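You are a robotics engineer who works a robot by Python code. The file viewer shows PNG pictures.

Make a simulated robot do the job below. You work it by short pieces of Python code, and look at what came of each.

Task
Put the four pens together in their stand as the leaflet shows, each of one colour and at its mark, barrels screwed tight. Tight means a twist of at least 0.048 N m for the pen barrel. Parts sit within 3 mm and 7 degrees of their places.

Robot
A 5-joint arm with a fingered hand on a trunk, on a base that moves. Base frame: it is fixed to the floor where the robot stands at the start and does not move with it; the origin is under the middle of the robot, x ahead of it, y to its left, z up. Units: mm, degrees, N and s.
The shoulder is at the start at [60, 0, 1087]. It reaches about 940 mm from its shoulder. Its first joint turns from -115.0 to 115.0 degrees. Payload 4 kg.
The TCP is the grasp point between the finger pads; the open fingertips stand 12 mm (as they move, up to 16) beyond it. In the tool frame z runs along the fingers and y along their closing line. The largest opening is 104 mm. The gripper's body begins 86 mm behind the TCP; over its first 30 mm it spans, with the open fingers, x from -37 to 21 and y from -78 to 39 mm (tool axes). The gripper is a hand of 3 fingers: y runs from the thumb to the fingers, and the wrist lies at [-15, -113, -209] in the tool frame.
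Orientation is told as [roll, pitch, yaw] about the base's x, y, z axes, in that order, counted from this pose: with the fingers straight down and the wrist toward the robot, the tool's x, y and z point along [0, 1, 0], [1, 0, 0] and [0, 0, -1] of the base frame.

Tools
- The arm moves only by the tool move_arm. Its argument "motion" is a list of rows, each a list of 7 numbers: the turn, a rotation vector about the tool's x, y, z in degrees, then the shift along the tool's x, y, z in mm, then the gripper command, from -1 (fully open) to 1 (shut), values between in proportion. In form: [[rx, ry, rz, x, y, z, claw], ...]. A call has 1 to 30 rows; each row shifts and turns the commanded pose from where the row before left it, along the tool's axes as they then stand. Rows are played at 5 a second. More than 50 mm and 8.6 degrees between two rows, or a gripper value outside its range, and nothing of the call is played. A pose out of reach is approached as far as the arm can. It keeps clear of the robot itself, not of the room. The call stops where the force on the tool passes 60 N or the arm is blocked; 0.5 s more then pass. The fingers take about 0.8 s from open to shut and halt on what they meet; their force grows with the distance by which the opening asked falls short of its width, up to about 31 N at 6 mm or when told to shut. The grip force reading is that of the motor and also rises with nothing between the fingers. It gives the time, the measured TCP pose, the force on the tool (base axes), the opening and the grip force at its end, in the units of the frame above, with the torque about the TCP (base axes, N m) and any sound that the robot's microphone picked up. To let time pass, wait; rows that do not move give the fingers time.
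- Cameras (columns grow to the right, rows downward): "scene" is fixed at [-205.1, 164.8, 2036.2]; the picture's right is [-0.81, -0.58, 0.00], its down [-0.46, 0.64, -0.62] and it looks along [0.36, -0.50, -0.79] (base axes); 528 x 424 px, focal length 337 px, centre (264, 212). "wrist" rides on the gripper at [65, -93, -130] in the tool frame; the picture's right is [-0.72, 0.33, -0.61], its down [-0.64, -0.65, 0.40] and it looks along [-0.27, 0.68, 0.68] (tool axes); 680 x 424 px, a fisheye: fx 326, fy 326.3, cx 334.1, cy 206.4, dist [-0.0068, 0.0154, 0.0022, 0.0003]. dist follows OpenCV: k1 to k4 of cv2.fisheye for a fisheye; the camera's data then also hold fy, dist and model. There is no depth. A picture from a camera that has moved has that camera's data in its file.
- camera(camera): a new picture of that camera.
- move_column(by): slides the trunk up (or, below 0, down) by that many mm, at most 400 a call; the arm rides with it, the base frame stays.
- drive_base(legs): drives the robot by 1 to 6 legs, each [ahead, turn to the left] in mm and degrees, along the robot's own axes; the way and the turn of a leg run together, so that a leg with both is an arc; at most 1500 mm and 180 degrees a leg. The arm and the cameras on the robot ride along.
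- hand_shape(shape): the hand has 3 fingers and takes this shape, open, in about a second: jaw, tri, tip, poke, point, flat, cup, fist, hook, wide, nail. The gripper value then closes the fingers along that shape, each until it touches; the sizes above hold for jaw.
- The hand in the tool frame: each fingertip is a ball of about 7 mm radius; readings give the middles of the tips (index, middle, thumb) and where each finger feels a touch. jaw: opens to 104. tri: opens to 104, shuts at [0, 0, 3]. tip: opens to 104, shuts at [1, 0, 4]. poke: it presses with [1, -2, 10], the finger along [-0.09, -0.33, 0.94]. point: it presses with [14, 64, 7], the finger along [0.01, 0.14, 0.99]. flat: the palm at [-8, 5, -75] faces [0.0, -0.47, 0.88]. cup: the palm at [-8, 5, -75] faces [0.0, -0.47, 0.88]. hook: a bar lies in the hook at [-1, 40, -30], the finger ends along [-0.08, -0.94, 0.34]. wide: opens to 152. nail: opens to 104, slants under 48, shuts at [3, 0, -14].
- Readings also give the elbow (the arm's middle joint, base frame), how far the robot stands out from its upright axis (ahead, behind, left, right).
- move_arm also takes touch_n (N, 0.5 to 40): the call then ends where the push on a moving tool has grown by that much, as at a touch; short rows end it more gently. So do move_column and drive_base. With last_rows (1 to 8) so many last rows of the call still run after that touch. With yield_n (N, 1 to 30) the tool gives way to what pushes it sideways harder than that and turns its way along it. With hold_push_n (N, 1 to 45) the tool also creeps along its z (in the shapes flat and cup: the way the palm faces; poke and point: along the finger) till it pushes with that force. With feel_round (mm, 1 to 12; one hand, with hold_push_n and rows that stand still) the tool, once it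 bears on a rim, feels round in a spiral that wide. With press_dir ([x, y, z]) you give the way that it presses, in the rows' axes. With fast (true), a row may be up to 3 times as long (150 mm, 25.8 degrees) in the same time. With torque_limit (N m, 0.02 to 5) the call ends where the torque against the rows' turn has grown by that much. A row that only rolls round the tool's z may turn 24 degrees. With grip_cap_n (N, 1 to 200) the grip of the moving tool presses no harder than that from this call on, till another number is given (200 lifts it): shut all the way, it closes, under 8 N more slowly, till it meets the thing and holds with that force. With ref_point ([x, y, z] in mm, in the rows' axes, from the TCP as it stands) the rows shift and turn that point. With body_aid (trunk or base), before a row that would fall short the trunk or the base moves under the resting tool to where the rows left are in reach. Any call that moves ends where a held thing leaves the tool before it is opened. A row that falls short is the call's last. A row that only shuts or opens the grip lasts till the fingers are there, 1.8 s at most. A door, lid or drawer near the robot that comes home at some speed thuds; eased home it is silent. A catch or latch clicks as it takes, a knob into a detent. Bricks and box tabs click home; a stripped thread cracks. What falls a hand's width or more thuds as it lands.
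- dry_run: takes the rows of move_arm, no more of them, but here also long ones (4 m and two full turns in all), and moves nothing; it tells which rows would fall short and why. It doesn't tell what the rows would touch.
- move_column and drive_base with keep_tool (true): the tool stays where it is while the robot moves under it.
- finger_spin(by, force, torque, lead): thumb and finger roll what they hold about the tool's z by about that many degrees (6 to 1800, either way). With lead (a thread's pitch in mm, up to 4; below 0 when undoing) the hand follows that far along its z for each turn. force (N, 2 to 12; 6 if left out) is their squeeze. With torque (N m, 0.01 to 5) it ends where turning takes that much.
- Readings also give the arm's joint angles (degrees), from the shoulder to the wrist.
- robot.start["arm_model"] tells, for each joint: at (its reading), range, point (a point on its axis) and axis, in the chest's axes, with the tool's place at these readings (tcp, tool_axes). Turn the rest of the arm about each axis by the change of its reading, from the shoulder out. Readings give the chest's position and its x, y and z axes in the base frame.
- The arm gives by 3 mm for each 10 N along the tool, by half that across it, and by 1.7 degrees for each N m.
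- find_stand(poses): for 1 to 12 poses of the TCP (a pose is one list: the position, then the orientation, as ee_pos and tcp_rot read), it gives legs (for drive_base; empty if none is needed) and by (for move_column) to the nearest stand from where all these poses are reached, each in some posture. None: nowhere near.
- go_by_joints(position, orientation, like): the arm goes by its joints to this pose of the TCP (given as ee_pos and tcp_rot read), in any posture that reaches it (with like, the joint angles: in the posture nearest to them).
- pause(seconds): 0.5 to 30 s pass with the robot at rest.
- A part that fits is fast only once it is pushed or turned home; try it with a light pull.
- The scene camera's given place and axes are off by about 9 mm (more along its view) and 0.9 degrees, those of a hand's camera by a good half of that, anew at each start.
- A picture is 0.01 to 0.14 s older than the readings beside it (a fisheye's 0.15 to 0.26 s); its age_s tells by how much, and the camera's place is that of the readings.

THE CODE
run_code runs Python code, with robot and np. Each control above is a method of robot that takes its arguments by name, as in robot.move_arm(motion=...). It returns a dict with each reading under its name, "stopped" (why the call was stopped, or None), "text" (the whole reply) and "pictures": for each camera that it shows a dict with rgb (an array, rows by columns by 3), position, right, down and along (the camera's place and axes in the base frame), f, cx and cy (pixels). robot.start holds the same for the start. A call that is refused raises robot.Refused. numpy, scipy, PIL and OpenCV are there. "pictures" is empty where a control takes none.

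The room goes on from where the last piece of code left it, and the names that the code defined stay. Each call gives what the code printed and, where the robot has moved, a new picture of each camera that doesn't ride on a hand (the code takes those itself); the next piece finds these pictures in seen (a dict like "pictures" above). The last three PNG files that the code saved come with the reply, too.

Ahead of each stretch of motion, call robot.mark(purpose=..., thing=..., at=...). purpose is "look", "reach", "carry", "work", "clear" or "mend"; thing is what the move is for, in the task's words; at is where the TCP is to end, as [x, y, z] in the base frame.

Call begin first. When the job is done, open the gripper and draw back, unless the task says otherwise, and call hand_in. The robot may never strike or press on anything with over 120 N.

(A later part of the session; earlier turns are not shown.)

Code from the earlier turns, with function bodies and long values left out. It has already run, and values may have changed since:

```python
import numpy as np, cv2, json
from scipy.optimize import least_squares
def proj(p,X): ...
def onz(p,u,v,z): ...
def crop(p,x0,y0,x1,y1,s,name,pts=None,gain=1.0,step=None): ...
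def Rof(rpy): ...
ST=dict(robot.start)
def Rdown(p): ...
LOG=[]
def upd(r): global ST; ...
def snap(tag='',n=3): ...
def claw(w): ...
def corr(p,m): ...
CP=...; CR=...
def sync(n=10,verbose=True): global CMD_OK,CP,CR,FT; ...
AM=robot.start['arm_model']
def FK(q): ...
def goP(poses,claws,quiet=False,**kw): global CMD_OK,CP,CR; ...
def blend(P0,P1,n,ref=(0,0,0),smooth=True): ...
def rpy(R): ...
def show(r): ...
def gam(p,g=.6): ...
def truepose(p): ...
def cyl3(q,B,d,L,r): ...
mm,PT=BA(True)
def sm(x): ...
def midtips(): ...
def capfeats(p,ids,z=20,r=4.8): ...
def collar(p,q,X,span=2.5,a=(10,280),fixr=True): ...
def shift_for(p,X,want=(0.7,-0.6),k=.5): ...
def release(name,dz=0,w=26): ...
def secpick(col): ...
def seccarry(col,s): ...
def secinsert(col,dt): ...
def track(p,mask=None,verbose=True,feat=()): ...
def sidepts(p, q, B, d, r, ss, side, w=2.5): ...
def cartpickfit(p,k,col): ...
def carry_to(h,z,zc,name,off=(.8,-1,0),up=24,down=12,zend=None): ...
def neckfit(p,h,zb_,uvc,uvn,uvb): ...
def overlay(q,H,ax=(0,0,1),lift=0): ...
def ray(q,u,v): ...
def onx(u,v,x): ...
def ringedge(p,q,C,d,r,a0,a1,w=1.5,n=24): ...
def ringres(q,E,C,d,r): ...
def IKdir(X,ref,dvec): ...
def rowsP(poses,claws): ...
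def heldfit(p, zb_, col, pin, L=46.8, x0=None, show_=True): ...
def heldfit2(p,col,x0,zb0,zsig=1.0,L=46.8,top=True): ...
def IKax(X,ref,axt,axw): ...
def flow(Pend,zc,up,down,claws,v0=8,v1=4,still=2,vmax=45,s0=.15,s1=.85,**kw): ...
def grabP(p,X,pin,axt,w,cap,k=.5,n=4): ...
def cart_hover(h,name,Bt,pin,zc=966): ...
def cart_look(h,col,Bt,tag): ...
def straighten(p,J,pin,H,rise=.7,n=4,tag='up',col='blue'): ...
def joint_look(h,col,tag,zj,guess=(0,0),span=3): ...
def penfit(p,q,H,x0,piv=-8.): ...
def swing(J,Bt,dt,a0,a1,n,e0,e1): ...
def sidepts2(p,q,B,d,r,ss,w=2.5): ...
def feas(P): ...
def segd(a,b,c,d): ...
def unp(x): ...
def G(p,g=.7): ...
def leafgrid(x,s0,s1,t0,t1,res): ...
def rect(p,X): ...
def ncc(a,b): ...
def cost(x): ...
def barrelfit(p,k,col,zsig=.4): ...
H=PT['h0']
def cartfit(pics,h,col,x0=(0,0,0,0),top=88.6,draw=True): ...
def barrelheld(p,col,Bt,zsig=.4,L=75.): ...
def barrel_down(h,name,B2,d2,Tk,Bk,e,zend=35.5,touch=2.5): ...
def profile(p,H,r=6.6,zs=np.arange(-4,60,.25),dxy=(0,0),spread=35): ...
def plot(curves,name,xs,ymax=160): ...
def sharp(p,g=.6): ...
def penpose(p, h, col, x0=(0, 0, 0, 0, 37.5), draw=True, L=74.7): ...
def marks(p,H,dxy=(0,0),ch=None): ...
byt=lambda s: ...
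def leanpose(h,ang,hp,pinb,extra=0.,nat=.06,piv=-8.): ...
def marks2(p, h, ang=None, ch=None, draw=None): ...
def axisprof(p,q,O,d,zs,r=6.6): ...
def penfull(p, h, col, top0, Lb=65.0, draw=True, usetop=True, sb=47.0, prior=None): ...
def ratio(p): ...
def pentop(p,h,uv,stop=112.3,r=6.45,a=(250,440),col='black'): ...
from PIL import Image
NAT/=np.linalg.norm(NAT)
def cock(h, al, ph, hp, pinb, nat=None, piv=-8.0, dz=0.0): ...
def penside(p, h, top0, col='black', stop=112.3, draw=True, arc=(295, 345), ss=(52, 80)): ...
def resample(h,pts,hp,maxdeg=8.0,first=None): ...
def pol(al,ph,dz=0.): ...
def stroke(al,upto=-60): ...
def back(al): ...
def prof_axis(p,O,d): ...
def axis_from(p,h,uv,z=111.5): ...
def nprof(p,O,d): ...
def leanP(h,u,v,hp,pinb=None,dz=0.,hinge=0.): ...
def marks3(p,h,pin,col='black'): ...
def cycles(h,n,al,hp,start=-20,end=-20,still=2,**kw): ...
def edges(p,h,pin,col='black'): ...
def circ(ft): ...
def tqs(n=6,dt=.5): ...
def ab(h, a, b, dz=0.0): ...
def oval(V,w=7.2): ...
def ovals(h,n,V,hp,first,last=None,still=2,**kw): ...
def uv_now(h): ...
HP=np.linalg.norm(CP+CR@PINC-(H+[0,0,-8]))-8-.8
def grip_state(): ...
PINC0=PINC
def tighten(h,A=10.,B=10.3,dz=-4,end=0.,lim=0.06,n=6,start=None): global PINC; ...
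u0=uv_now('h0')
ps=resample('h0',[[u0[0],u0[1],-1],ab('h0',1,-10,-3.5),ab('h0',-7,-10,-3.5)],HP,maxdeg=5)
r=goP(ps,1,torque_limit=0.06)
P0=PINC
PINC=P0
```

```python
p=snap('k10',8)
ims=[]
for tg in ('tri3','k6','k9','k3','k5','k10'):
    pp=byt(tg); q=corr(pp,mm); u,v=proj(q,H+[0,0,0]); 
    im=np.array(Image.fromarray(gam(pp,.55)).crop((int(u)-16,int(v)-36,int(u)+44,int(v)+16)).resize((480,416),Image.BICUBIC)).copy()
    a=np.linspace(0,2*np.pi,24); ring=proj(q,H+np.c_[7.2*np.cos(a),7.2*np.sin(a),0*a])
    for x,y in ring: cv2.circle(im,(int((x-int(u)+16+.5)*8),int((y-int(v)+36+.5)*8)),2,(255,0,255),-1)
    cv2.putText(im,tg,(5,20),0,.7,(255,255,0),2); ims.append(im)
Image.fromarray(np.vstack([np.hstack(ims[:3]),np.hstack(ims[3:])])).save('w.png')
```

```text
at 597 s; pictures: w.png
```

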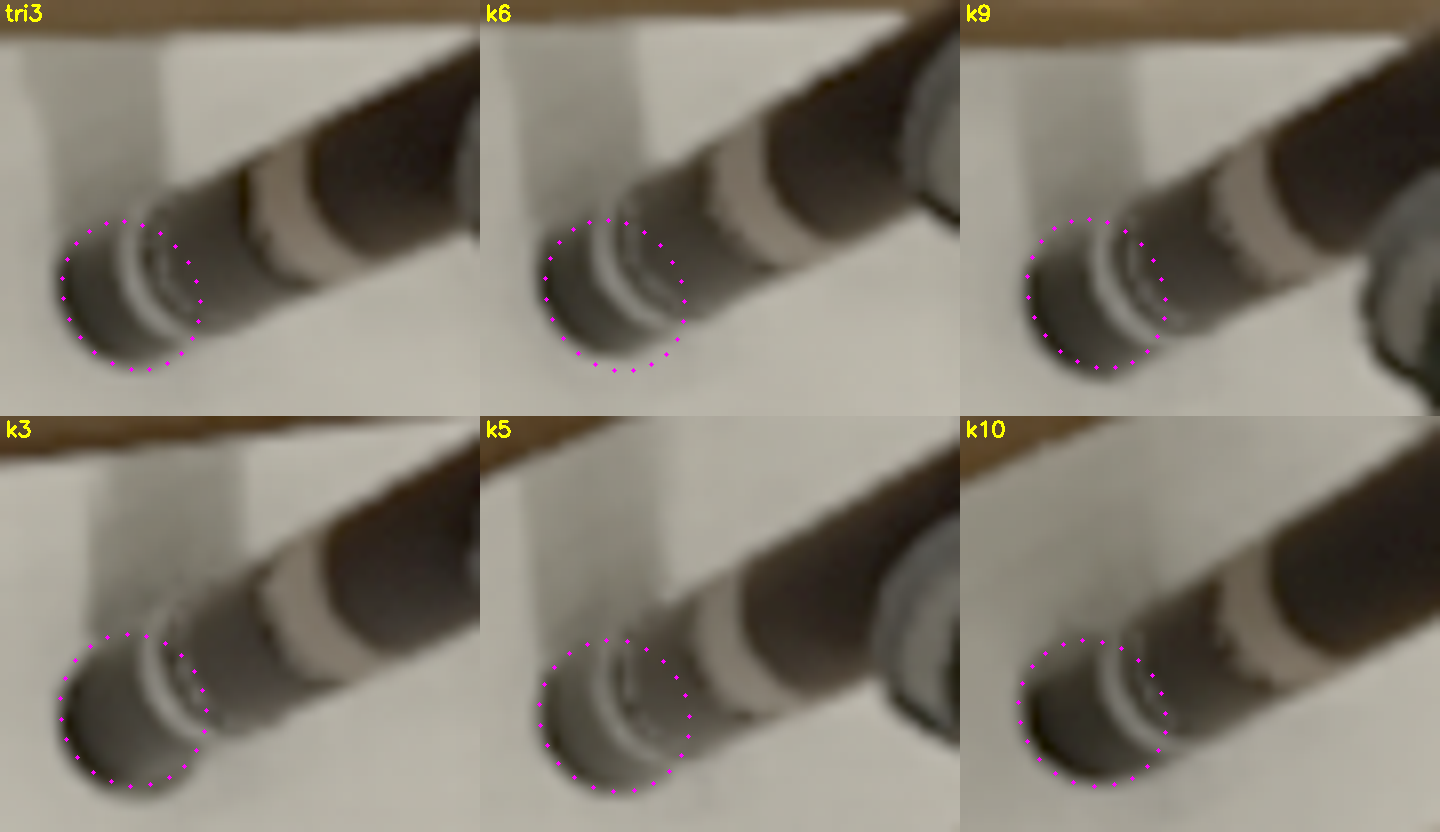

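```python
PINC=np.array([1.8,2.6,3.5]); u0=uv_now('h0')
robot.mark(purpose='mend',thing='black pen barrel',at=[float(H[0]),float(H[1]),922.])
ps=resample('h0',[[u0[0],u0[1],-3.5],[-6,0,-2],[0,0,-2]],HP,maxdeg=7); r=goP(ps+[ps[-1]],1); show(r)
P0=(CP.copy(),CR.copy()); Pg=IKax(H+[0,0,94],np.array([0,.8,3.3]),NAT,np.array([0,0,1.]))
r=goP([P0,Pg,Pg,Pg],claw(24)); show(r)
p=snap('k11',8); O3,d3=penside(p,'h0',(0,0),stop=109.6); edges(p,'h0',truepose(p)[1].T@(O3+94*d3-truepose(p)[0]))
```

```text
t 598.3 pos [653.9, -200.2, 921.3] rot [0.0, -3.6, -20.1] F [0.0, 0.9, 0.0] T [0.03, -0.01, 0.04] w 1.0 ff 10.3 stop None
    fingertips: [[9.4, 9.8, 4.8], [-9.1, 5.3, 1.5], [-0.7, -7.0, 3.5]] | touch: [[6.9, 7.7, 5.5], [-5.0, 4.3, 3.9], [0.1, -2.3, 2.4]]
t 600.5 pos [655.8, -200.4, 927.0] rot [0.0, -3.6, -20.0] F [-0.1, -1.2, -0.3] T [0.02, 0.0, 0.02] w 26.3 ff 0.1 stop None
    mean force: [0.09, -0.12, 0.16] | fingertips: [[9.0, 19.0, 4.8], [-7.6, 19.1, 4.3], [-1.2, -19.6, 3.0]]
top [ 1.21 -1.73] lean 1.0 s 95.2 in tool [-0.94  2.74  3.59] [-0.01  0.08 -1.  ]
k11 cap 14.94 bandlow 36.70 bandtop 44.41  top-cap 29.48 width 7.71
at 601 s; pictures: scene, v.png
```

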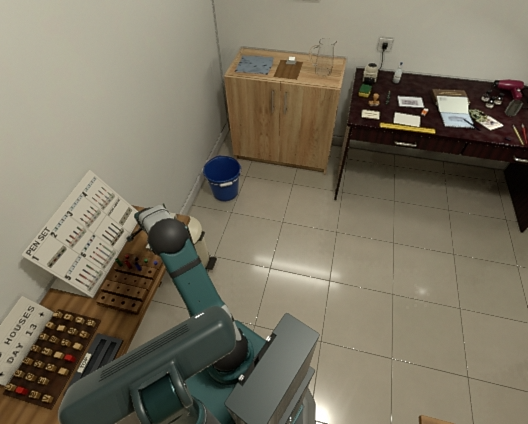

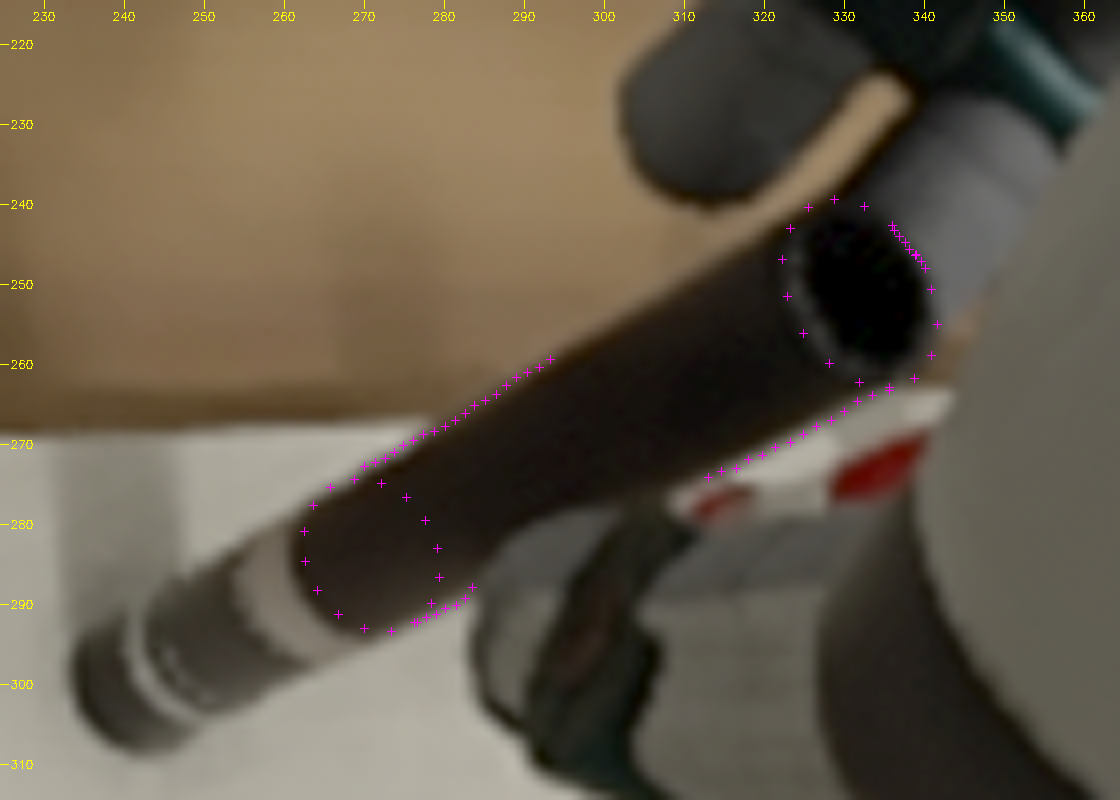

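```python
r=goP([(CP,CR)]*3,1,grip_cap_n=20); show(r); PINC=grip_state()
HP=np.linalg.norm(CP+CR@PINC-(H+[0,0,-8]))-8; print(HP)
robot.mark(purpose='work',thing='black pen barrel (screw tight)',at=[float(v) for v in leanP('h0',*ab('h0',10,-4)[:2],HP)[0]])
ps=resample('h0',[[0,0,0],ab('h0',2,5,0),ab('h0',5,6,-4),ab('h0',10,5,-5)],HP,maxdeg=6); r=goP(ps+[ps[-1]]*3,1); print(CR.T@np.array(r['mean force'])); grip_state()
```

```text
t 602.2 pos [655.7, -200.5, 926.8] rot [0.0, -3.6, -20.0] F [0.4, 0.4, -0.3] T [-0.02, 0.0, -0.02] w 5.3 ff 17.0 stop None
    mean force: [-0.05, 0.08, -0.06] | fingertips: [[8.7, 8.7, 4.3], [-10.8, 6.0, 3.6], [1.5, -9.7, 1.8]] | touch: [[5.1, 5.0, 3.6], [-6.6, 4.0, 3.3], [2.0, -4.7, 2.1]]
  centre [-0.25  1.59] r 11.4 angles [ 38. 157. -81.] ff 17.0
93.85145293815913
t 604.0 pos [667.3, -185.1, 922.8] rot [-8.9, 3.4, -4.8] F [-2.4, -0.4, 7.9] T [-0.01, 0.0, 0.0] w 3.1 ff 20.1 stop None
[-2.21 -2.62 -7.06]
  centre [1.6  1.48] r 10.4 angles [ 39. 179. -94.] ff 20.1
at 604 s; pictures: scene
```

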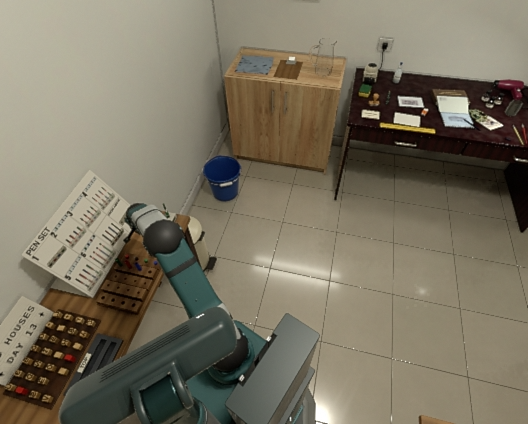

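```python
ps=resample('h0',[ab('h0',10,5,-5),ab('h0',13,5,-5)],HP,maxdeg=3); r=goP(ps+[ps[-1]]*2,1); print(CR.T@np.array(r['mean force'])); grip_state()
ps=resample('h0',[ab('h0',13,5,-5),ab('h0',13,-5,-5)],HP,maxdeg=4); r=goP(ps,1,torque_limit=0.07); show(r)
P0=PINC; PINC=grip_state(); tqs(8); PINC=P0
p=snap('k12',6); crop(gam(p,.6),225,215,365,315,8,'v.png')
```

```text
t 605.2 pos [671.0, -185.8, 922.7] rot [-9.7, 6.7, -2.1] F [-11.7, -8.3, 11.2] T [-0.07, 0.09, -0.01] w 2.0 ff 19.8 stop None
[ -8.71 -11.83  -8.1 ]
  centre [ 1.82 -1.21] r 10.2 angles [  43.  173. -101.] ff 19.8
t 607.3 pos [676.4, -199.0, 922.7] rot [-3.4, 10.4, -12.9] F [-13.2, 0.4, 8.9] T [0.03, 0.04, 0.03] w 3.2 ff 20.6 stop None
    fingertips: [[8.2, 4.8, 2.9], [-10.6, -2.2, -0.7], [-0.6, -13.3, 2.5]] | touch: [[4.5, 2.0, 2.5], [-6.2, -2.8, 3.0], [-0.8, -9.3, 3.7]]
  centre [ 0.22 -2.51] r 10.8 angles [ 42. 178. -94.] ff 20.6
axial [-0.   -0.01  0.04 -0.01  0.01  0.    0.    0.07] mean 0.013 T tool [-0.01 -0.   -0.01] F tool [ -2.98 -14.82  -7.12]
at 611 s; pictures: scene, v.png
```

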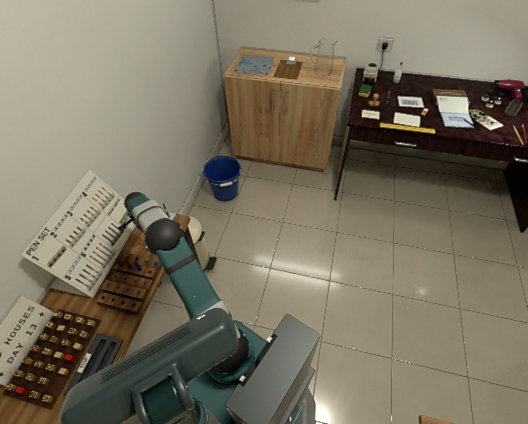

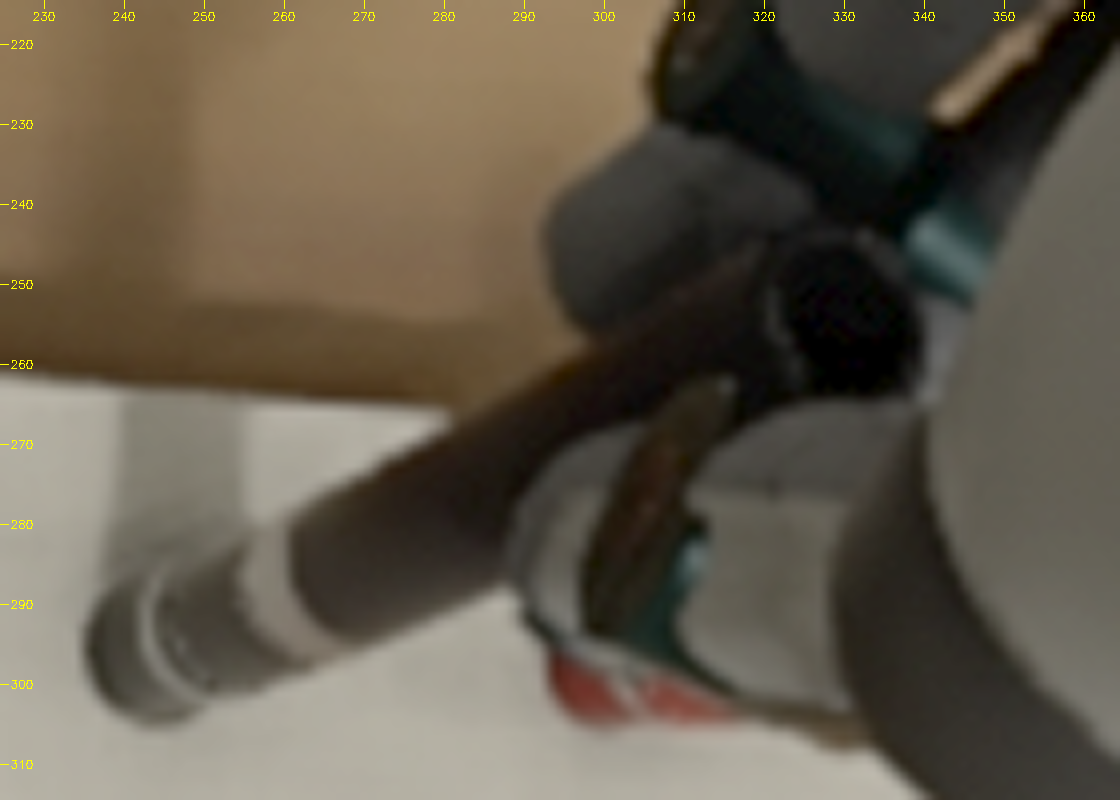

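```python
print(uv_now('h0'))
for path in ([pol(13.9,20,-5),pol(12.8,5,-5),pol(12.5,-15,-5)],[pol(12.5,-15,-5),pol(12.3,-35,-5),pol(12.3,-58,-5)]):
    ps=resample('h0',path,HP,maxdeg=4); r=goP(ps,1,torque_limit=0.07); print(r.get('heard'))
    P0=PINC; PINC=grip_state(); tqs(8); PINC=P0
    if r['stopped']: break
p=snap('k13',6); crop(gam(p,.6),225,215,365,315,8,'v.png')
```

```text
[np.float64(4.746993985635658), np.float64(13.094504438444142), 0]
t 612.5 pos [672.3, -210.6, 921.9] rot [2.2, 8.9, -24.1] F [-5.6, 3.3, 7.6] T [-0.01, 0.03, 0.06] w 3.0 ff 20.0 stop None
None
  centre [ 2.03 -0.29] r 11.0 angles [  42.  173. -103.] ff 20.0
axial [ 0.   -0.02 -0.03 -0.02 -0.05 -0.01  0.01  0.09] mean -0.005 T tool [ 0.   -0.01  0.  ] F tool [ 0.71 -8.88 -6.  ]
t 618.1 pos [661.7, -215.5, 922.2] rot [8.3, 5.7, -34.5] F [0.4, 12.4, 5.9] T [0.05, -0.05, 0.07] w 2.1 ff 20.0 stop None
None
  centre [1.34 2.25] r 11.0 angles [  41. -163. -108.] ff 20.0
axial [ 0.04  0.    0.01 -0.02  0.05  0.02  0.06  0.03] mean 0.023 T tool [-0.01  0.04 -0.02] F tool [10.99 -6.94 -3.54]
at 622 s; pictures: scene, v.png
```

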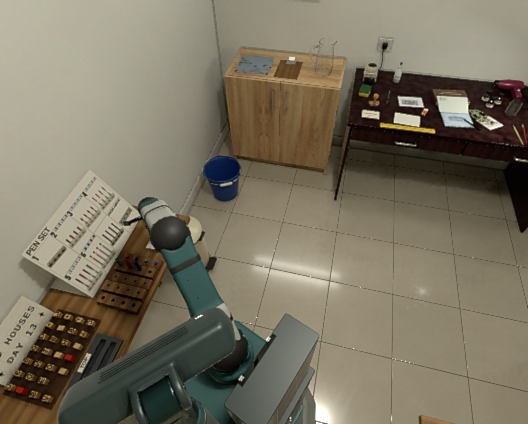

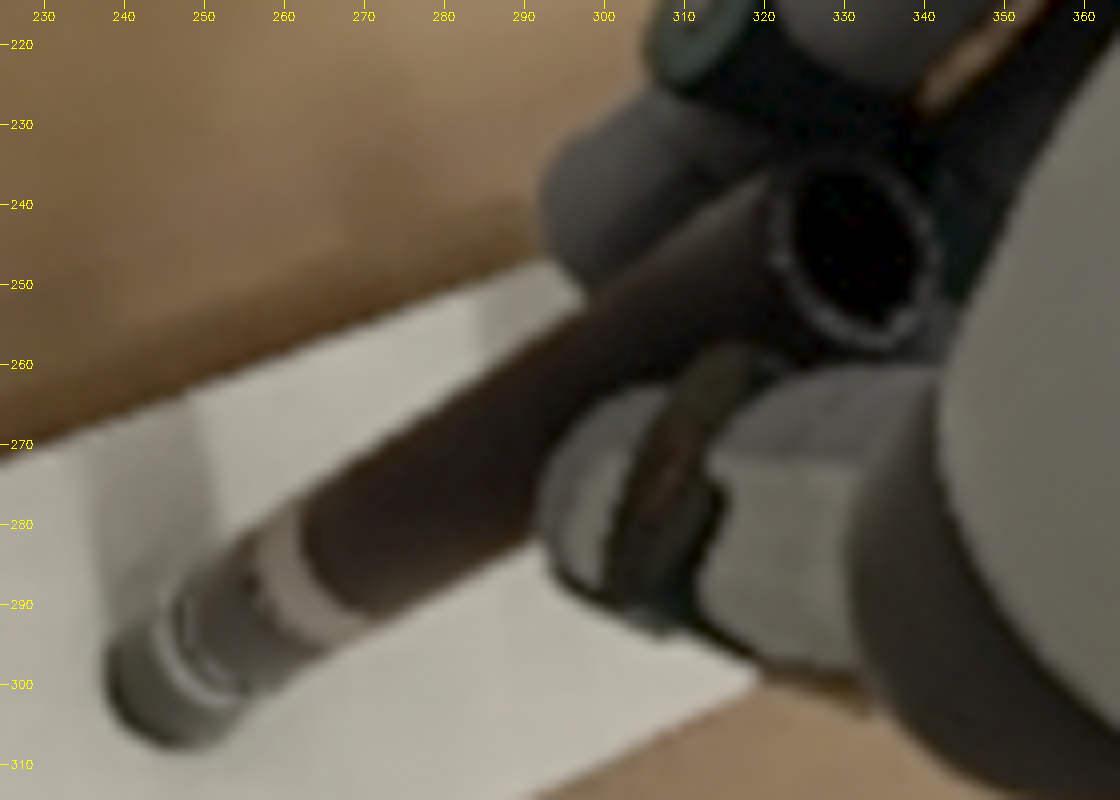

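```python
PINC=np.array([1.3,2.0,3.5]); u0=uv_now('h0')
ps=resample('h0',[[u0[0],u0[1],-5],[-6,2,-2],[0,0,-1]],HP,maxdeg=6); r=goP(ps+[ps[-1]]*2,1,grip_cap_n=12); show(r); grip_state()
print(ST.get('heard'), [ (l['time'],l.get('heard')) for a,l in zip(LOG[:-1],LOG[1:]) if a.get('heard')!=l.get('heard')])
for j in range(7): print(j,AM['at'][j],AM['range'][j],AM['point'][j],AM['axis'][j])
A=np.array(AM['tool_axes']).T; Q7=A.T@np.array(AM['axis'][6]); Q7/=np.linalg.norm(Q7); print('q7 axis in tool',Q7.round(3),A.T@(np.array(AM['point'][6])-np.array(AM['tcp'])))
p=snap('k14',8); q=corr(p,mm); t,R=truepose(p); ft=np.array(ST['fingertips'],float)
pts=[]
for sl in (0,20,40,60):
    a=np.radians(sl); pts+=[t+R@(ft[2]+s*np.array([0,-np.sin(a),-np.cos(a)])) for s in (0,10,20,30,40,50)]
crop(gam(p,.6),255,175,455,335,6,'v.png',pts=proj(q,np.array(pts)))
```

```text
t 623.6 pos [654.6, -201.6, 925.1] rot [0.1, -3.3, -20.2] F [0.6, -0.1, 0.7] T [0.0, 0.0, 0.02] w 3.6 ff 12.5 stop None
    mean force: [0.02, 0.79, -0.02] | fingertips: [[9.6, 9.5, 2.8], [-9.2, 0.3, -0.4], [-2.0, -8.3, 2.1]] | touch: [[5.8, 7.4, 3.8], [-5.0, 2.5, 0.7], [-1.4, -2.8, 1.6]]
  centre [1.6  2.03] r 10.9 angles [  43. -171. -109.] ff 12.5
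snap [(116.3, 'snap')]
0 33.42 [-112.0, 112.0] [60.0, -0.1, -99.9] [0.0, 0.0001, -1.0]
1 -10.44 [-18.0, 155.0] [60.0, -0.1, 0.1] [0.5508, 0.8346, 0.0]
2 0.0 [0.0, 0.0] [44.6, 10.1, 100.2] [0.0, 0.0, 0.0]
3 140.38 [2.0, 147.0] [39.3, 13.6, 340.6] [0.5508, 0.8346, 0.0]
4 0.0 [0.0, 0.0] [132.0, -47.6, 296.4] [0.0, 0.0, 0.0]
5 13.07 [-115.0, 115.0] [286.3, -149.4, 141.6] [0.5508, 0.8346, 0.0]
6 0.78 [-172.0, 172.0] [321.5, -172.6, 85.7] [0.5022, -0.3314, -0.7987]
q7 axis in tool [-0.   0.6  0.8] [ -15.03  -71.32 -153.32]
at 624 s; pictures: scene, v.png
```

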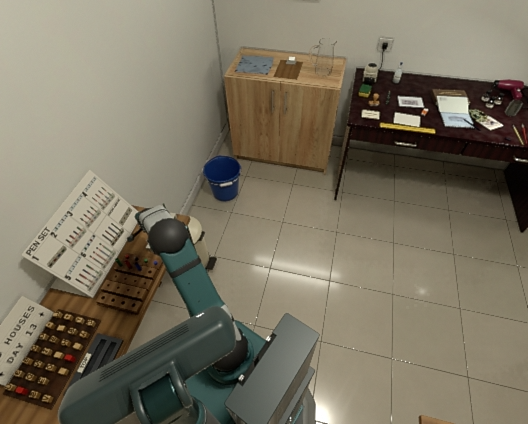

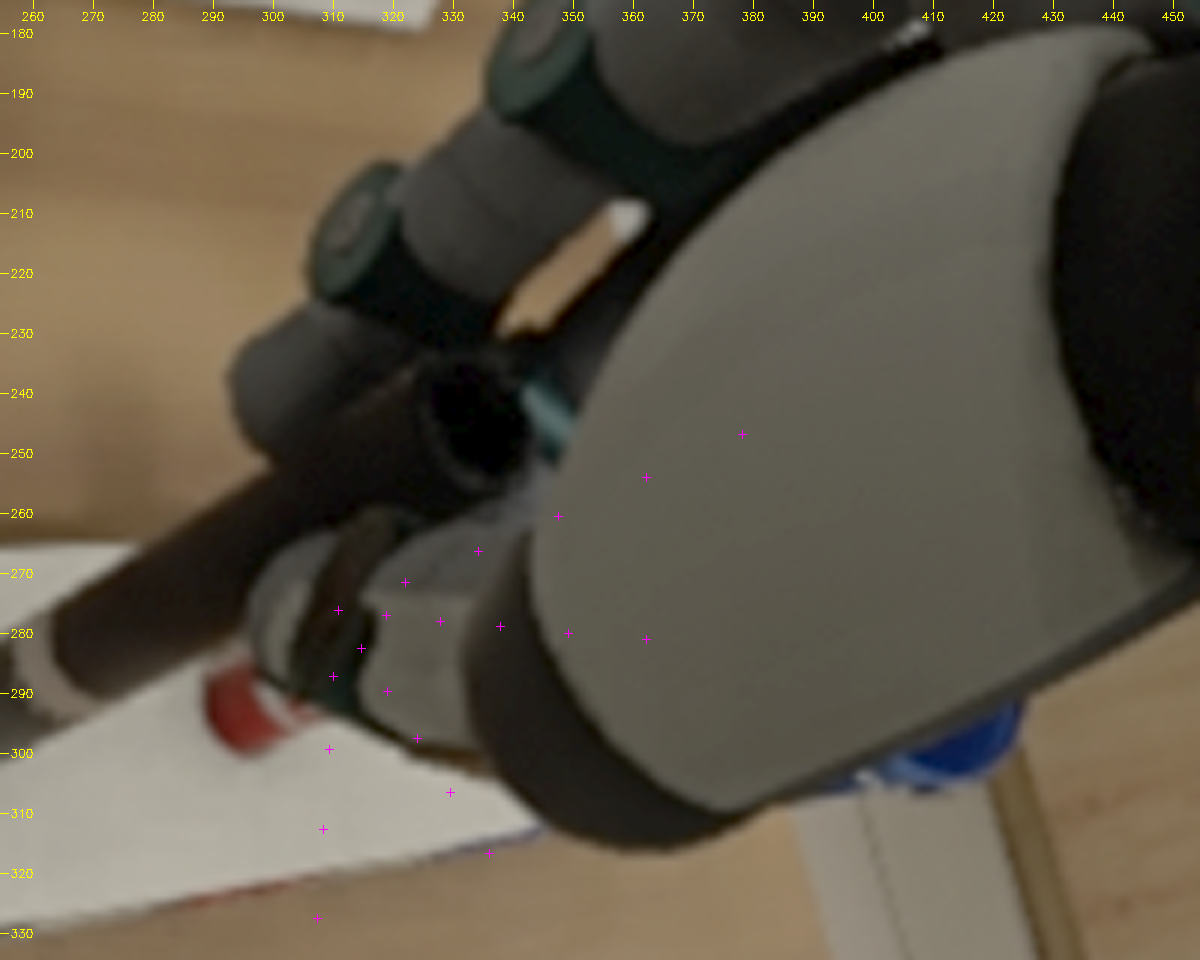

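```python
def onplane(q,u,v,t,R,x):
    a=onz(q,u,v,800.); c=q['position']; A=R.T@(a-t); C=R.T@(c-t); s=(x-C[0])/(A[0]-C[0]); return C+s*(A-C)
for nm,uv,x in (('DIP',(312,213),17),('PIP',(344,183),18),('thumbIP',(312,273),7)): 
    X=onplane(q,*uv,t,R,x); print(nm,X,'e %.1f w %.1f'%(X@[0,.8,-.6],X@[0,-.6,-.8]))
UP7=-Q7*np.sign(Q7[2])
def spinP(h,v,psi,hp,pin=(0,0,0),dz=0.,u=0.):
    # pen leaning v (away from the robot) and u (left); the last joint's axis parallel to it and turned by psi (ccw from above)
    H=PT[h]; ey=Rdown(H)[:,1]; ex=np.cross([0,0,1.],ey); d=np.array([0,0,1.])+np.tan(np.radians(v))*ey+np.tan(np.radians(u))*ex; d/=np.linalg.norm(d)
    X=H+[0,0,-8]+d*(hp+8)+[0,0,dz]; pin=np.array(pin,float)
    def res(x):
        p,R=FK([*x,-psi]); return np.r_[p+R@pin-X,300*((R@UP7-d)@ey)]
    x=least_squares(res,[20,45,70,55]).x; p,R=FK([*x,-psi]); spinP.q=np.r_[x,-psi]; spinP.err=np.degrees(np.arccos(np.clip((R@UP7)@d,-1,1)))
    return X-R@pin,R
for v,psi in ((0,0),(10,55),(10,0),(10,-30),(-10,55),(-10,-30)):
    P=spinP('h0',v,psi,97.5); print(v,psi,P[0],rpy(P[1]),spinP.q,round(spinP.err,2),'fingers toward',np.degrees(np.arctan2(*(P[1]@[0,.8,-.6])[[1,0]])).round(0))
```

```text
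DIP [17.   19.31 -5.52] e 18.8 w -7.2
PIP [ 18.    26.84 -30.44] e 39.7 w 8.3
thumbIP [  7.   -19.07 -17.68] e -4.6 w 25.6
0 0 [ 657.06 -200.17  926.35] [  0.01  37.   -19.96] [19.96 60.3  45.72 73.98  0.  ] 0.0 fingers toward -20.0
10 55 [ 674.29 -206.39  924.75] [ 8.37 41.12 43.49] [ 16.78  78.45  12.29  96.95 -55.  ] 2.36 fingers toward 38.0
10 0 [ 674.29 -206.39  924.75] [  0.01  44.42 -19.99] [19.99 78.47 12.29 96.67  0.  ] 2.58 fingers toward -20.0
10 -30 [ 674.29 -206.39  924.75] [ -5.97  44.28 -55.28] [21.38 78.37 12.29 97.91 30.  ] 1.45 fingers toward -52.0
-10 55 [ 639.82 -193.95  924.75] [-9.55 30.86 33.  ] [ 16.65  46.29  71.68  52.02 -55.  ] 0.56 fingers toward 39.0
-10 -30 [ 639.82 -193.95  924.75] [  5.66  28.2  -48.37] [21.43 44.68 74.89 50.43 30.  ] 0.28 fingers toward -52.0
at 624 s; pictures: none, as the robot has not moved
```

```python
P0=(CP.copy(),CR.copy()); Pg=spinP('h0',0,0,97.5)
robot.mark(purpose='reach',thing='black pen barrel',at=[float(v) for v in Pg[0]])
ps=[P0]+blend(P0,Pg,7,smooth=False)+[Pg]*2
r=goP(ps,claw(32)); show(r); print(ST['joint angles'])
p=snap('pit1',6); track(p); q=corr(p,mm); t,R=truepose(p); print('cmd-true',CP-t, 'hole axis in tool',R.T@(H+[0,0,97.5]-t))
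crop(gam(p,.6),215,195,415,355,6,'v.png',pts=cyl3(q,H+[0,0,44],np.array([0,0,1.]),65.5,6.55))
Image.fromarray(gam(p,.7)).resize((1360,848),Image.LANCZOS).save('w.png')
```

```text
t 626.6 pos [656.3, -198.7, 925.9] rot [-0.1, 36.9, -20.0] F [-0.3, 0.8, 0.2] T [-0.05, 0.0, -0.01] w 31.8 ff 0.0 stop None
    mean force: [-0.18, 0.13, 0.28] | fingertips: [[8.8, 22.4, 4.6], [-9.7, 24.3, 3.6], [-0.3, -23.7, 3.0]]
[20.0, 60.1, 0.0, 45.8, 0.0, 73.9, 0.1]
track dp [ 0.06 -0.07 -0.32 -0.   -0.   -0.  ] {'back': 16, 'front': 10, 'left': 23}
cmd-true [ 0.93 -0.16  0.27] hole axis in tool [ 0.17  0.58 -0.77]
at 627 s; pictures: scene, v.png, w.png
```

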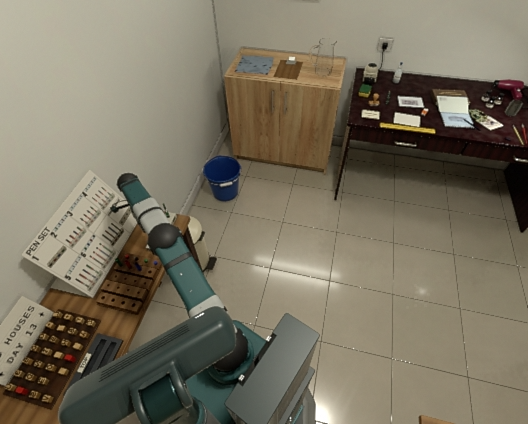

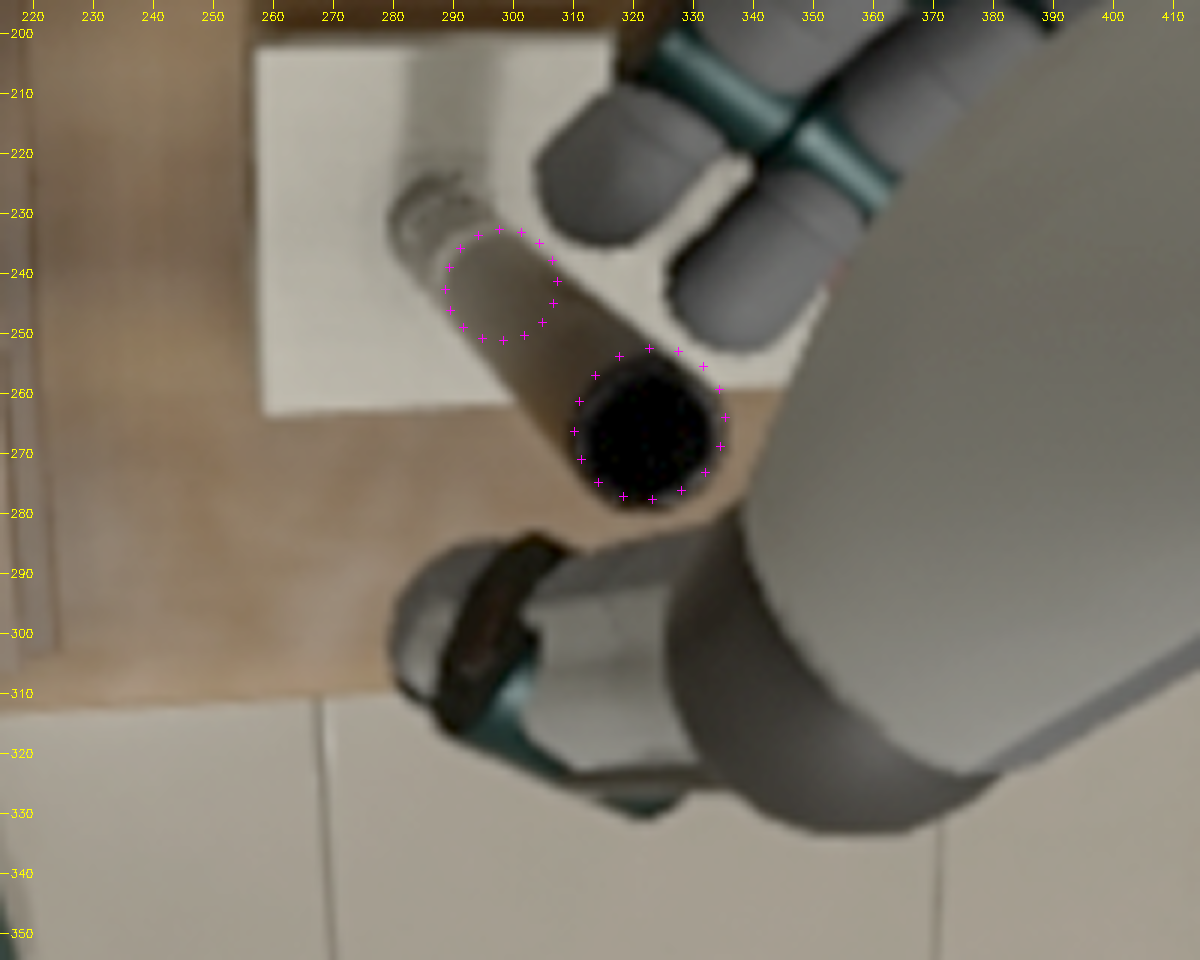

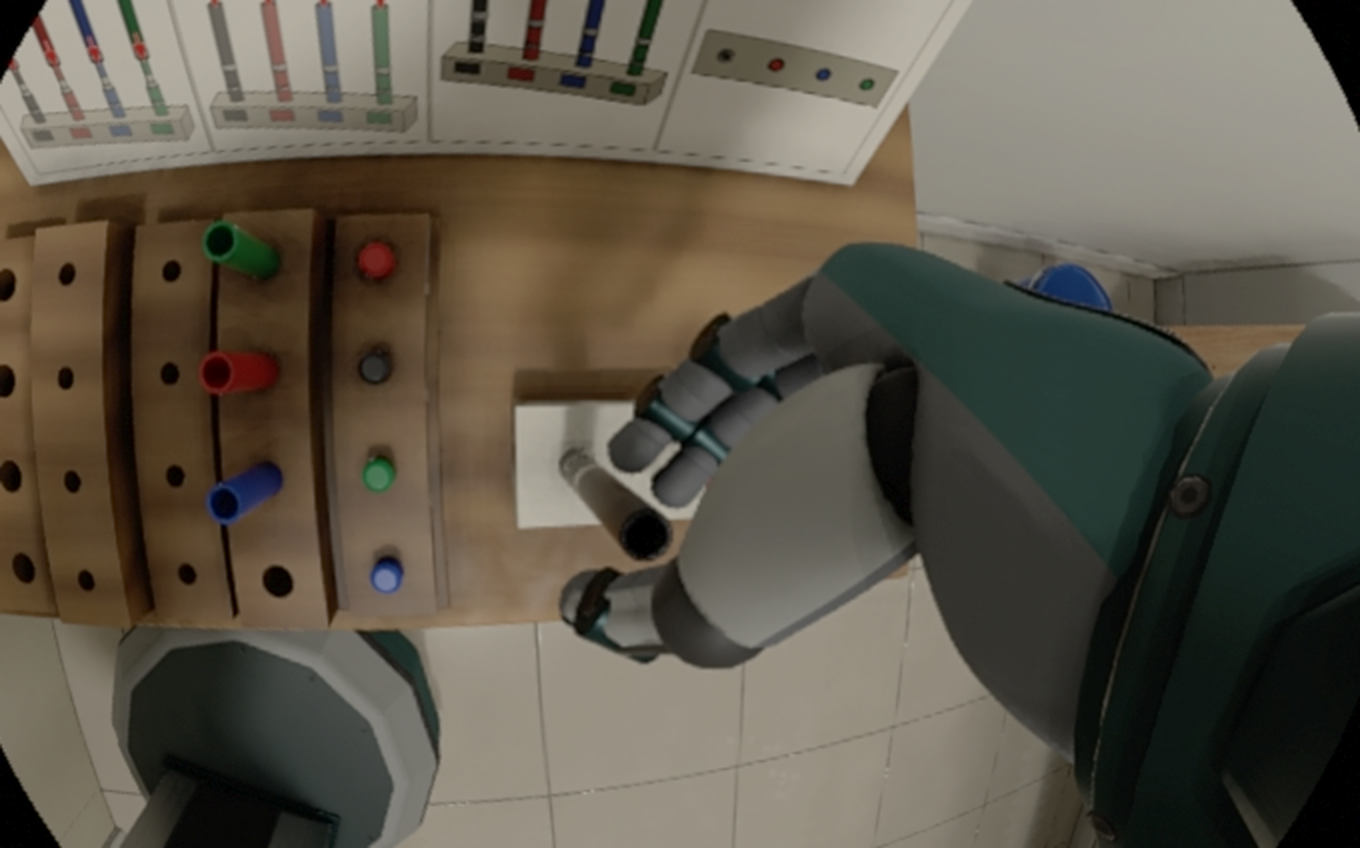

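```python
E7=np.array([0,.8,-.6])
def grip7():
    ft=np.array(ST['fingertips'],float); a=np.c_[ft[:,0],ft@E7]; c=circ(np.c_[a,np.zeros(3)])[:2]; an=np.degrees(np.arctan2(a[:,1]-c[1],a[:,0]-c[0]))
    print('  centre',c,'r %.1f'%np.linalg.norm(a[0]-c),'angles',an.round(0),'w',(ft@UP7).round(1),'ff',ST['finger_force'],'touch',ST.get('touch')); return np.array([c[0],0,0])+c[1]*E7
r=goP([(CP,CR)]*4,1,grip_cap_n=10); show(r); PIN7=grip7(); print(CR.T@np.array(r['mean force']))
p=snap('pit2',6); q=corr(p,mm); crop(gam(p,.6),255,195,395,315,8,'v.png',pts=cyl3(q,H+[0,0,44],np.array([0,0,1.]),65.5,6.55))
```

```text
t 628.4 pos [657.0, -200.0, 926.0] rot [-0.1, 36.7, -20.1] F [0.9, -0.9, -0.1] T [-0.08, -0.14, 0.02] w 13.6 ff 6.7 stop None
    mean force: [0.64, -0.31, -0.01] | fingertips: [[9.2, 11.3, 4.2], [-8.8, 13.4, 4.1], [0.5, -15.9, 3.7]] | touch: [[5.4, 8.8, 7.0], [-4.6, 10.6, 11.6], [0.0, -13.4, -5.7]]
  centre [-0.7  -1.96] r 13.0 angles [ 41. 128. -85.] w [-10.2 -11.3   6.6] ff 6.7 touch [[5.4, 8.8, 7.0], [-4.6, 10.6, 11.6], [0.0, -13.4, -5.7]]
[-0.07  0.57 -0.42]
at 628 s; pictures: scene, v.png
```

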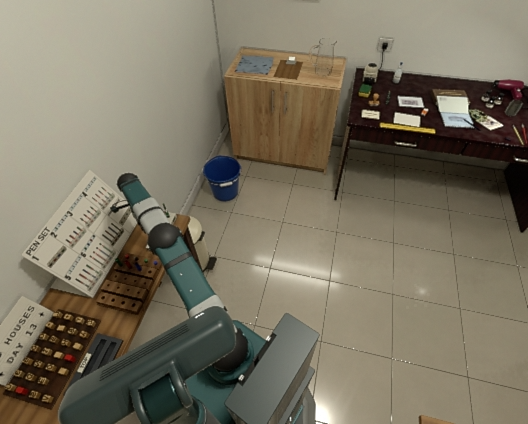

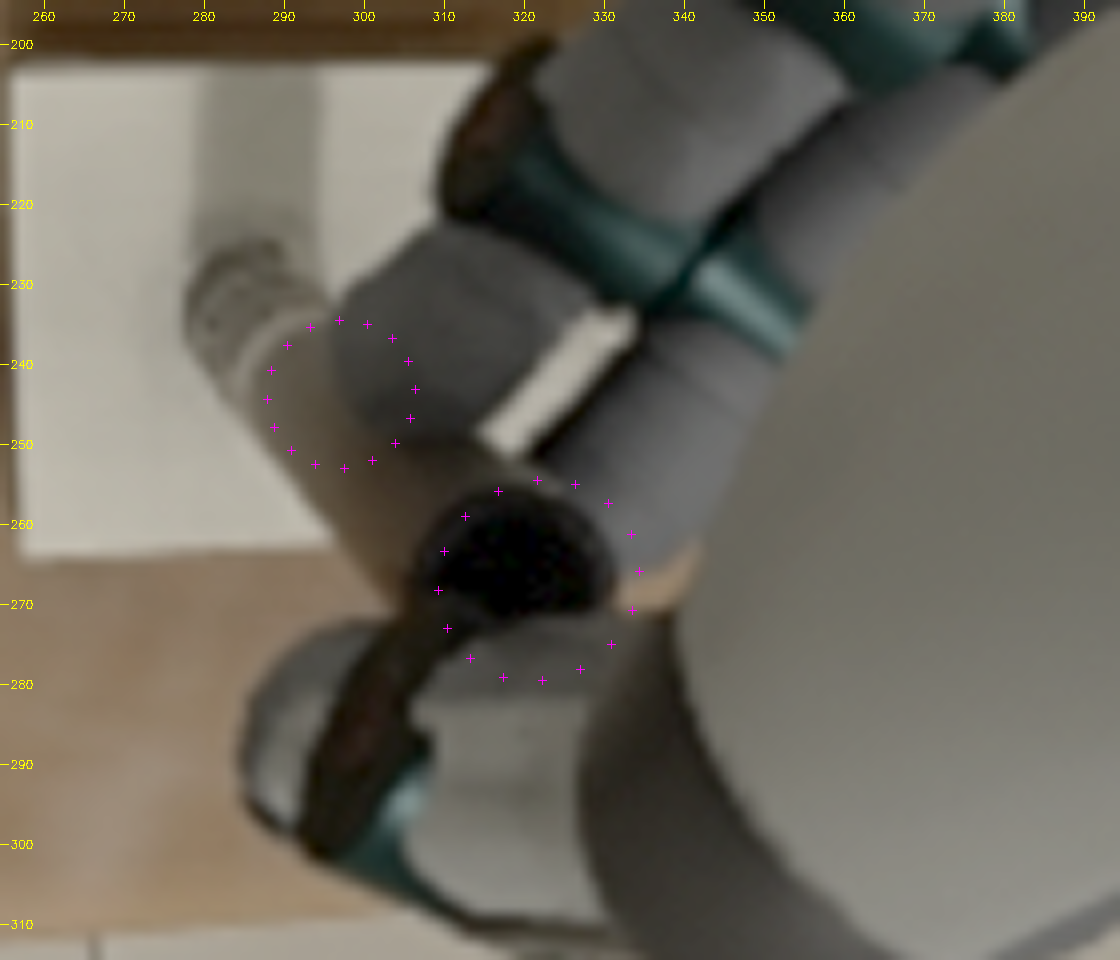

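```python
PIN7=np.array([.3,0,0])-1.2*E7; HP7=97.3
robot.mark(purpose='work',thing='black pen barrel (screw tight)',at=[float(v) for v in spinP('h0',-9,-50,HP7,PIN7)[0]])
ps=[spinP('h0',0,a,HP7,PIN7,dz=.5) for a in np.linspace(0,60,9)[1:]]+[spinP('h0',v,60,HP7,PIN7) for v in (-4,-7,-9,-9,-9,-9)]
r=goP(ps,1); show(r); grip7(); print(ST['joint angles'])
p=snap('pit3',6); crop(gam(p,.6),255,195,395,315,8,'v.png')
```

```text
t 631.3 pos [644.6, -191.7, 924.0] rot [-9.5, 32.0, 38.4] F [4.6, 0.8, 1.4] T [0.1, -0.24, 0.0] w 13.3 ff 10.2 stop None
    mean force: [4.06, -0.45, 0.82] | fingertips: [[8.7, 11.7, 3.2], [-8.5, 12.3, 3.9], [0.1, -15.9, 3.1]] | touch: [[5.3, 8.9, 6.6], [-5.4, 9.8, 12.5], [-0.1, -13.9, -6.4]]
  centre [ 0.07 -1.88] r 12.7 angles [ 47. 132. -90.] w [ -9.6 -10.5   7.1] ff 10.2 touch [[5.3, 8.9, 6.6], [-5.4, 9.8, 12.5], [-0.1, -13.9, -6.4]]
[16.1, 47.1, 0.0, 69.9, 0.0, 53.8, -59.9]
at 631 s; pictures: scene, v.png
```

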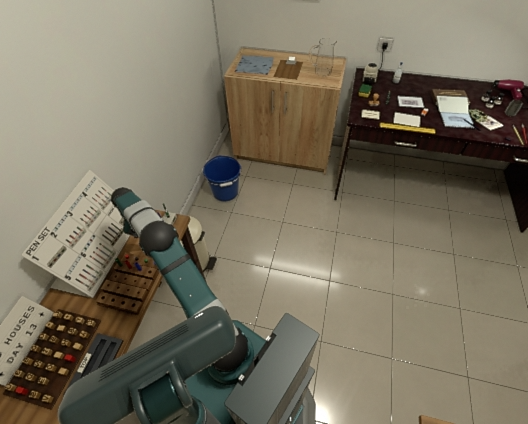

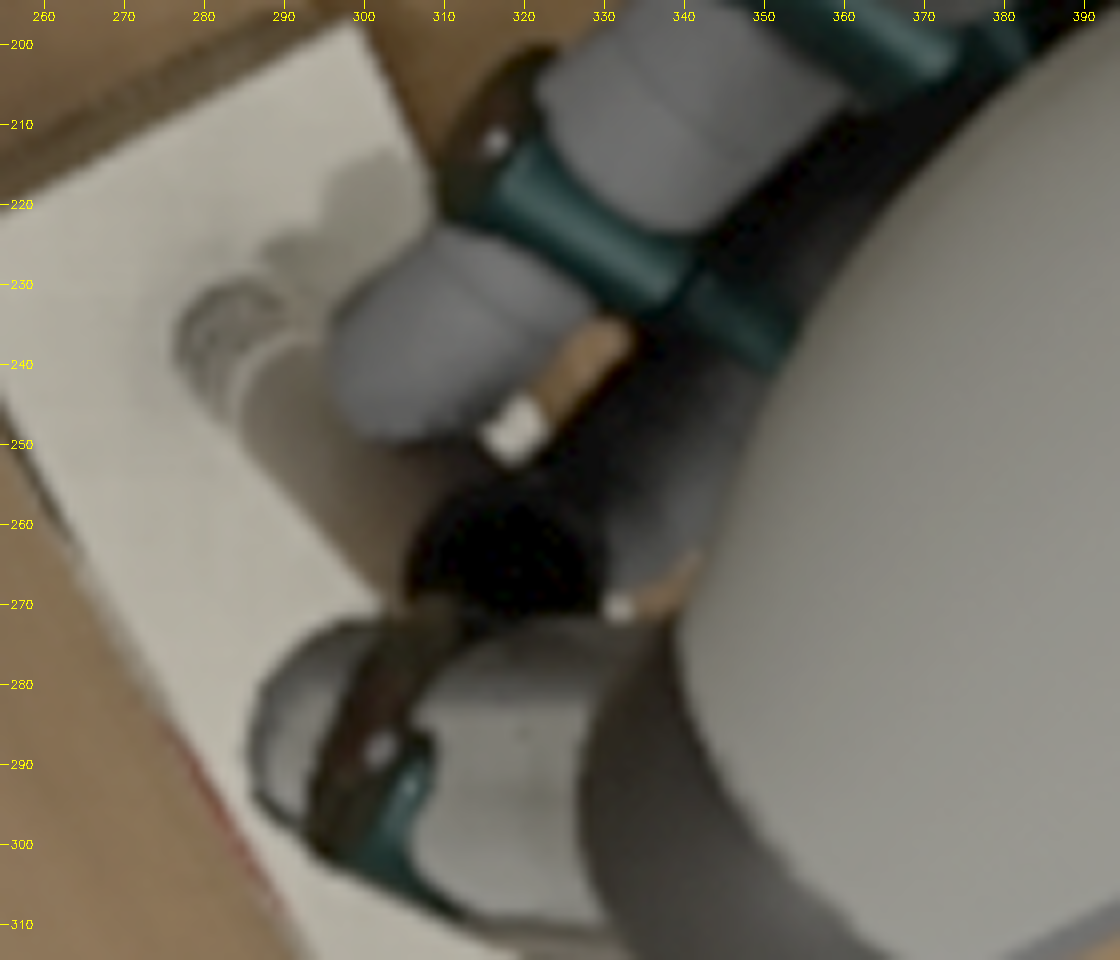

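```python
def hole_moment(r,h='h0'):
    F=np.array(r.get('mean force',r['contact_force'])); M=np.array(r['torque'])+np.cross((np.array(r['ee_pos'])-PT[h]+[0,0,8])/1000,F); return np.hypot(*M[:2])
def tq7(n=6,h='h0'):
    T=[];F=[]
    for i in range(n):
        r=upd(robot.pause(seconds=.5)); T.append(r['torque']); F.append(r['mean force'])
    T=np.array(T);F=np.array(F).mean(0); t=np.array(ST['ee_pos']); R=Rof(ST['tcp_rot']); c=t+R@PIN7; d=c-(PT[h]+[0,0,-8]); d/=np.linalg.norm(d); Tp=T-np.cross((c-t)/1000,F)
    M=T.mean(0)+np.cross((t-PT[h]+[0,0,8])/1000,F)
    print('axial',(Tp@d).round(3),'mean %.3f'%(Tp.mean(0)@d),'F',F,'M hole',M)
r=goP([spinP('h0',v,60,HP7,PIN7) for v in (-10,-11,-11,-11)],1); print(r['mean force'],hole_moment(r))
ps=[spinP('h0',-11,a,HP7,PIN7) for a in np.linspace(60,-50,15)[1:]]
r=goP(ps,1,torque_limit=0.035); show(r); grip7(); print(ST['joint angles']); tq7(6)
```

```text
t 632.2 pos [642.9, -191.2, 925.5] rot [-11.5, 30.7, 37.6] F [4.2, -0.4, 1.8] T [0.04, -0.24, 0.02] w 13.3 ff 10.1 stop None
[4.89, -1.03, 1.57] 0.33558264629603873
t 637.0 pos [639.3, -197.4, 925.3] rot [10.2, 29.0, -66.2] F [2.8, -1.7, 1.5] T [-0.17, -0.14, -0.02] w 13.4 ff 10.3 stop None
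    fingertips: [[8.7, 11.7, 3.2], [-8.7, 12.4, 4.1], [-0.9, -16.1, 1.7]] | touch: [[5.0, 10.2, 8.5], [-4.4, 10.3, 10.9], [0.3, -14.3, -6.2]]
  centre [-0.01 -1.47] r 12.5 angles [ 46. 134. -94.] w [ -9.6 -10.7   8.3] ff 10.3 touch [[5.0, 10.2, 8.5], [-4.4, 10.3, 10.9], [0.3, -14.3, -6.2]]
[22.2, 41.7, 0.0, 80.5, 0.0, 46.1, 49.6]
axial [-0.05 -0.01  0.01  0.03 -0.03 -0.01] mean -0.010 F [ 1.86 -2.03  1.65] M hole [ 0.01  0.15 -0.01]
at 640 s; pictures: scene
```

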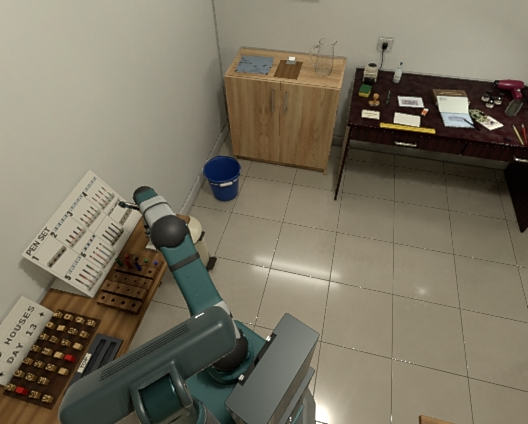

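```python
def windback(h,v0,dz0,a0,a1,v1,dz1,still=3):
    n=int(np.ceil((a1-a0)/8.2)); ps=[spinP(h,v,a0,HP7,PIN7,dz=z) for v,z in ((.5*v0-1,.5*dz0),(-2,.3))]
    ps+=[spinP(h,-2,a,HP7,PIN7,dz=.5) for a in np.linspace(a0,a1,n+1)[1:]]
    ps+=[spinP(h,v,a1,HP7,PIN7,dz=z) for v,z in ((-5,.6*dz1),(-8.5,dz1),(v1,dz1))]; ps+=[ps[-1]]*still
    return goP(ps,1,quiet=True,grip_cap_n=12)
r=windback('h0',-11,0,-50,48,-11.5,-5); show(r); grip7(); print('M',hole_moment(r))
```

```text
Traceback (most recent call last):
  File "code274", line 6, in <module>
    r=windback('h0',-11,0,-50,48,-11.5,-5); show(r); grip7(); print('M',hole_moment(r))
  File "code274", line 5, in windback
    return goP(ps,1,quiet=True,grip_cap_n=12)
  File "code27", line 23, in goP
    r=upd(robot.move_arm(motion=rows,**kw)); CP,CR=p,R
          ~~~~~~~~~~~~~~^^^^^^^^^^^^^^^^^^
Refused: row 10 steps farther than a row can; nothing moved
at 640 s; pictures: scene
```

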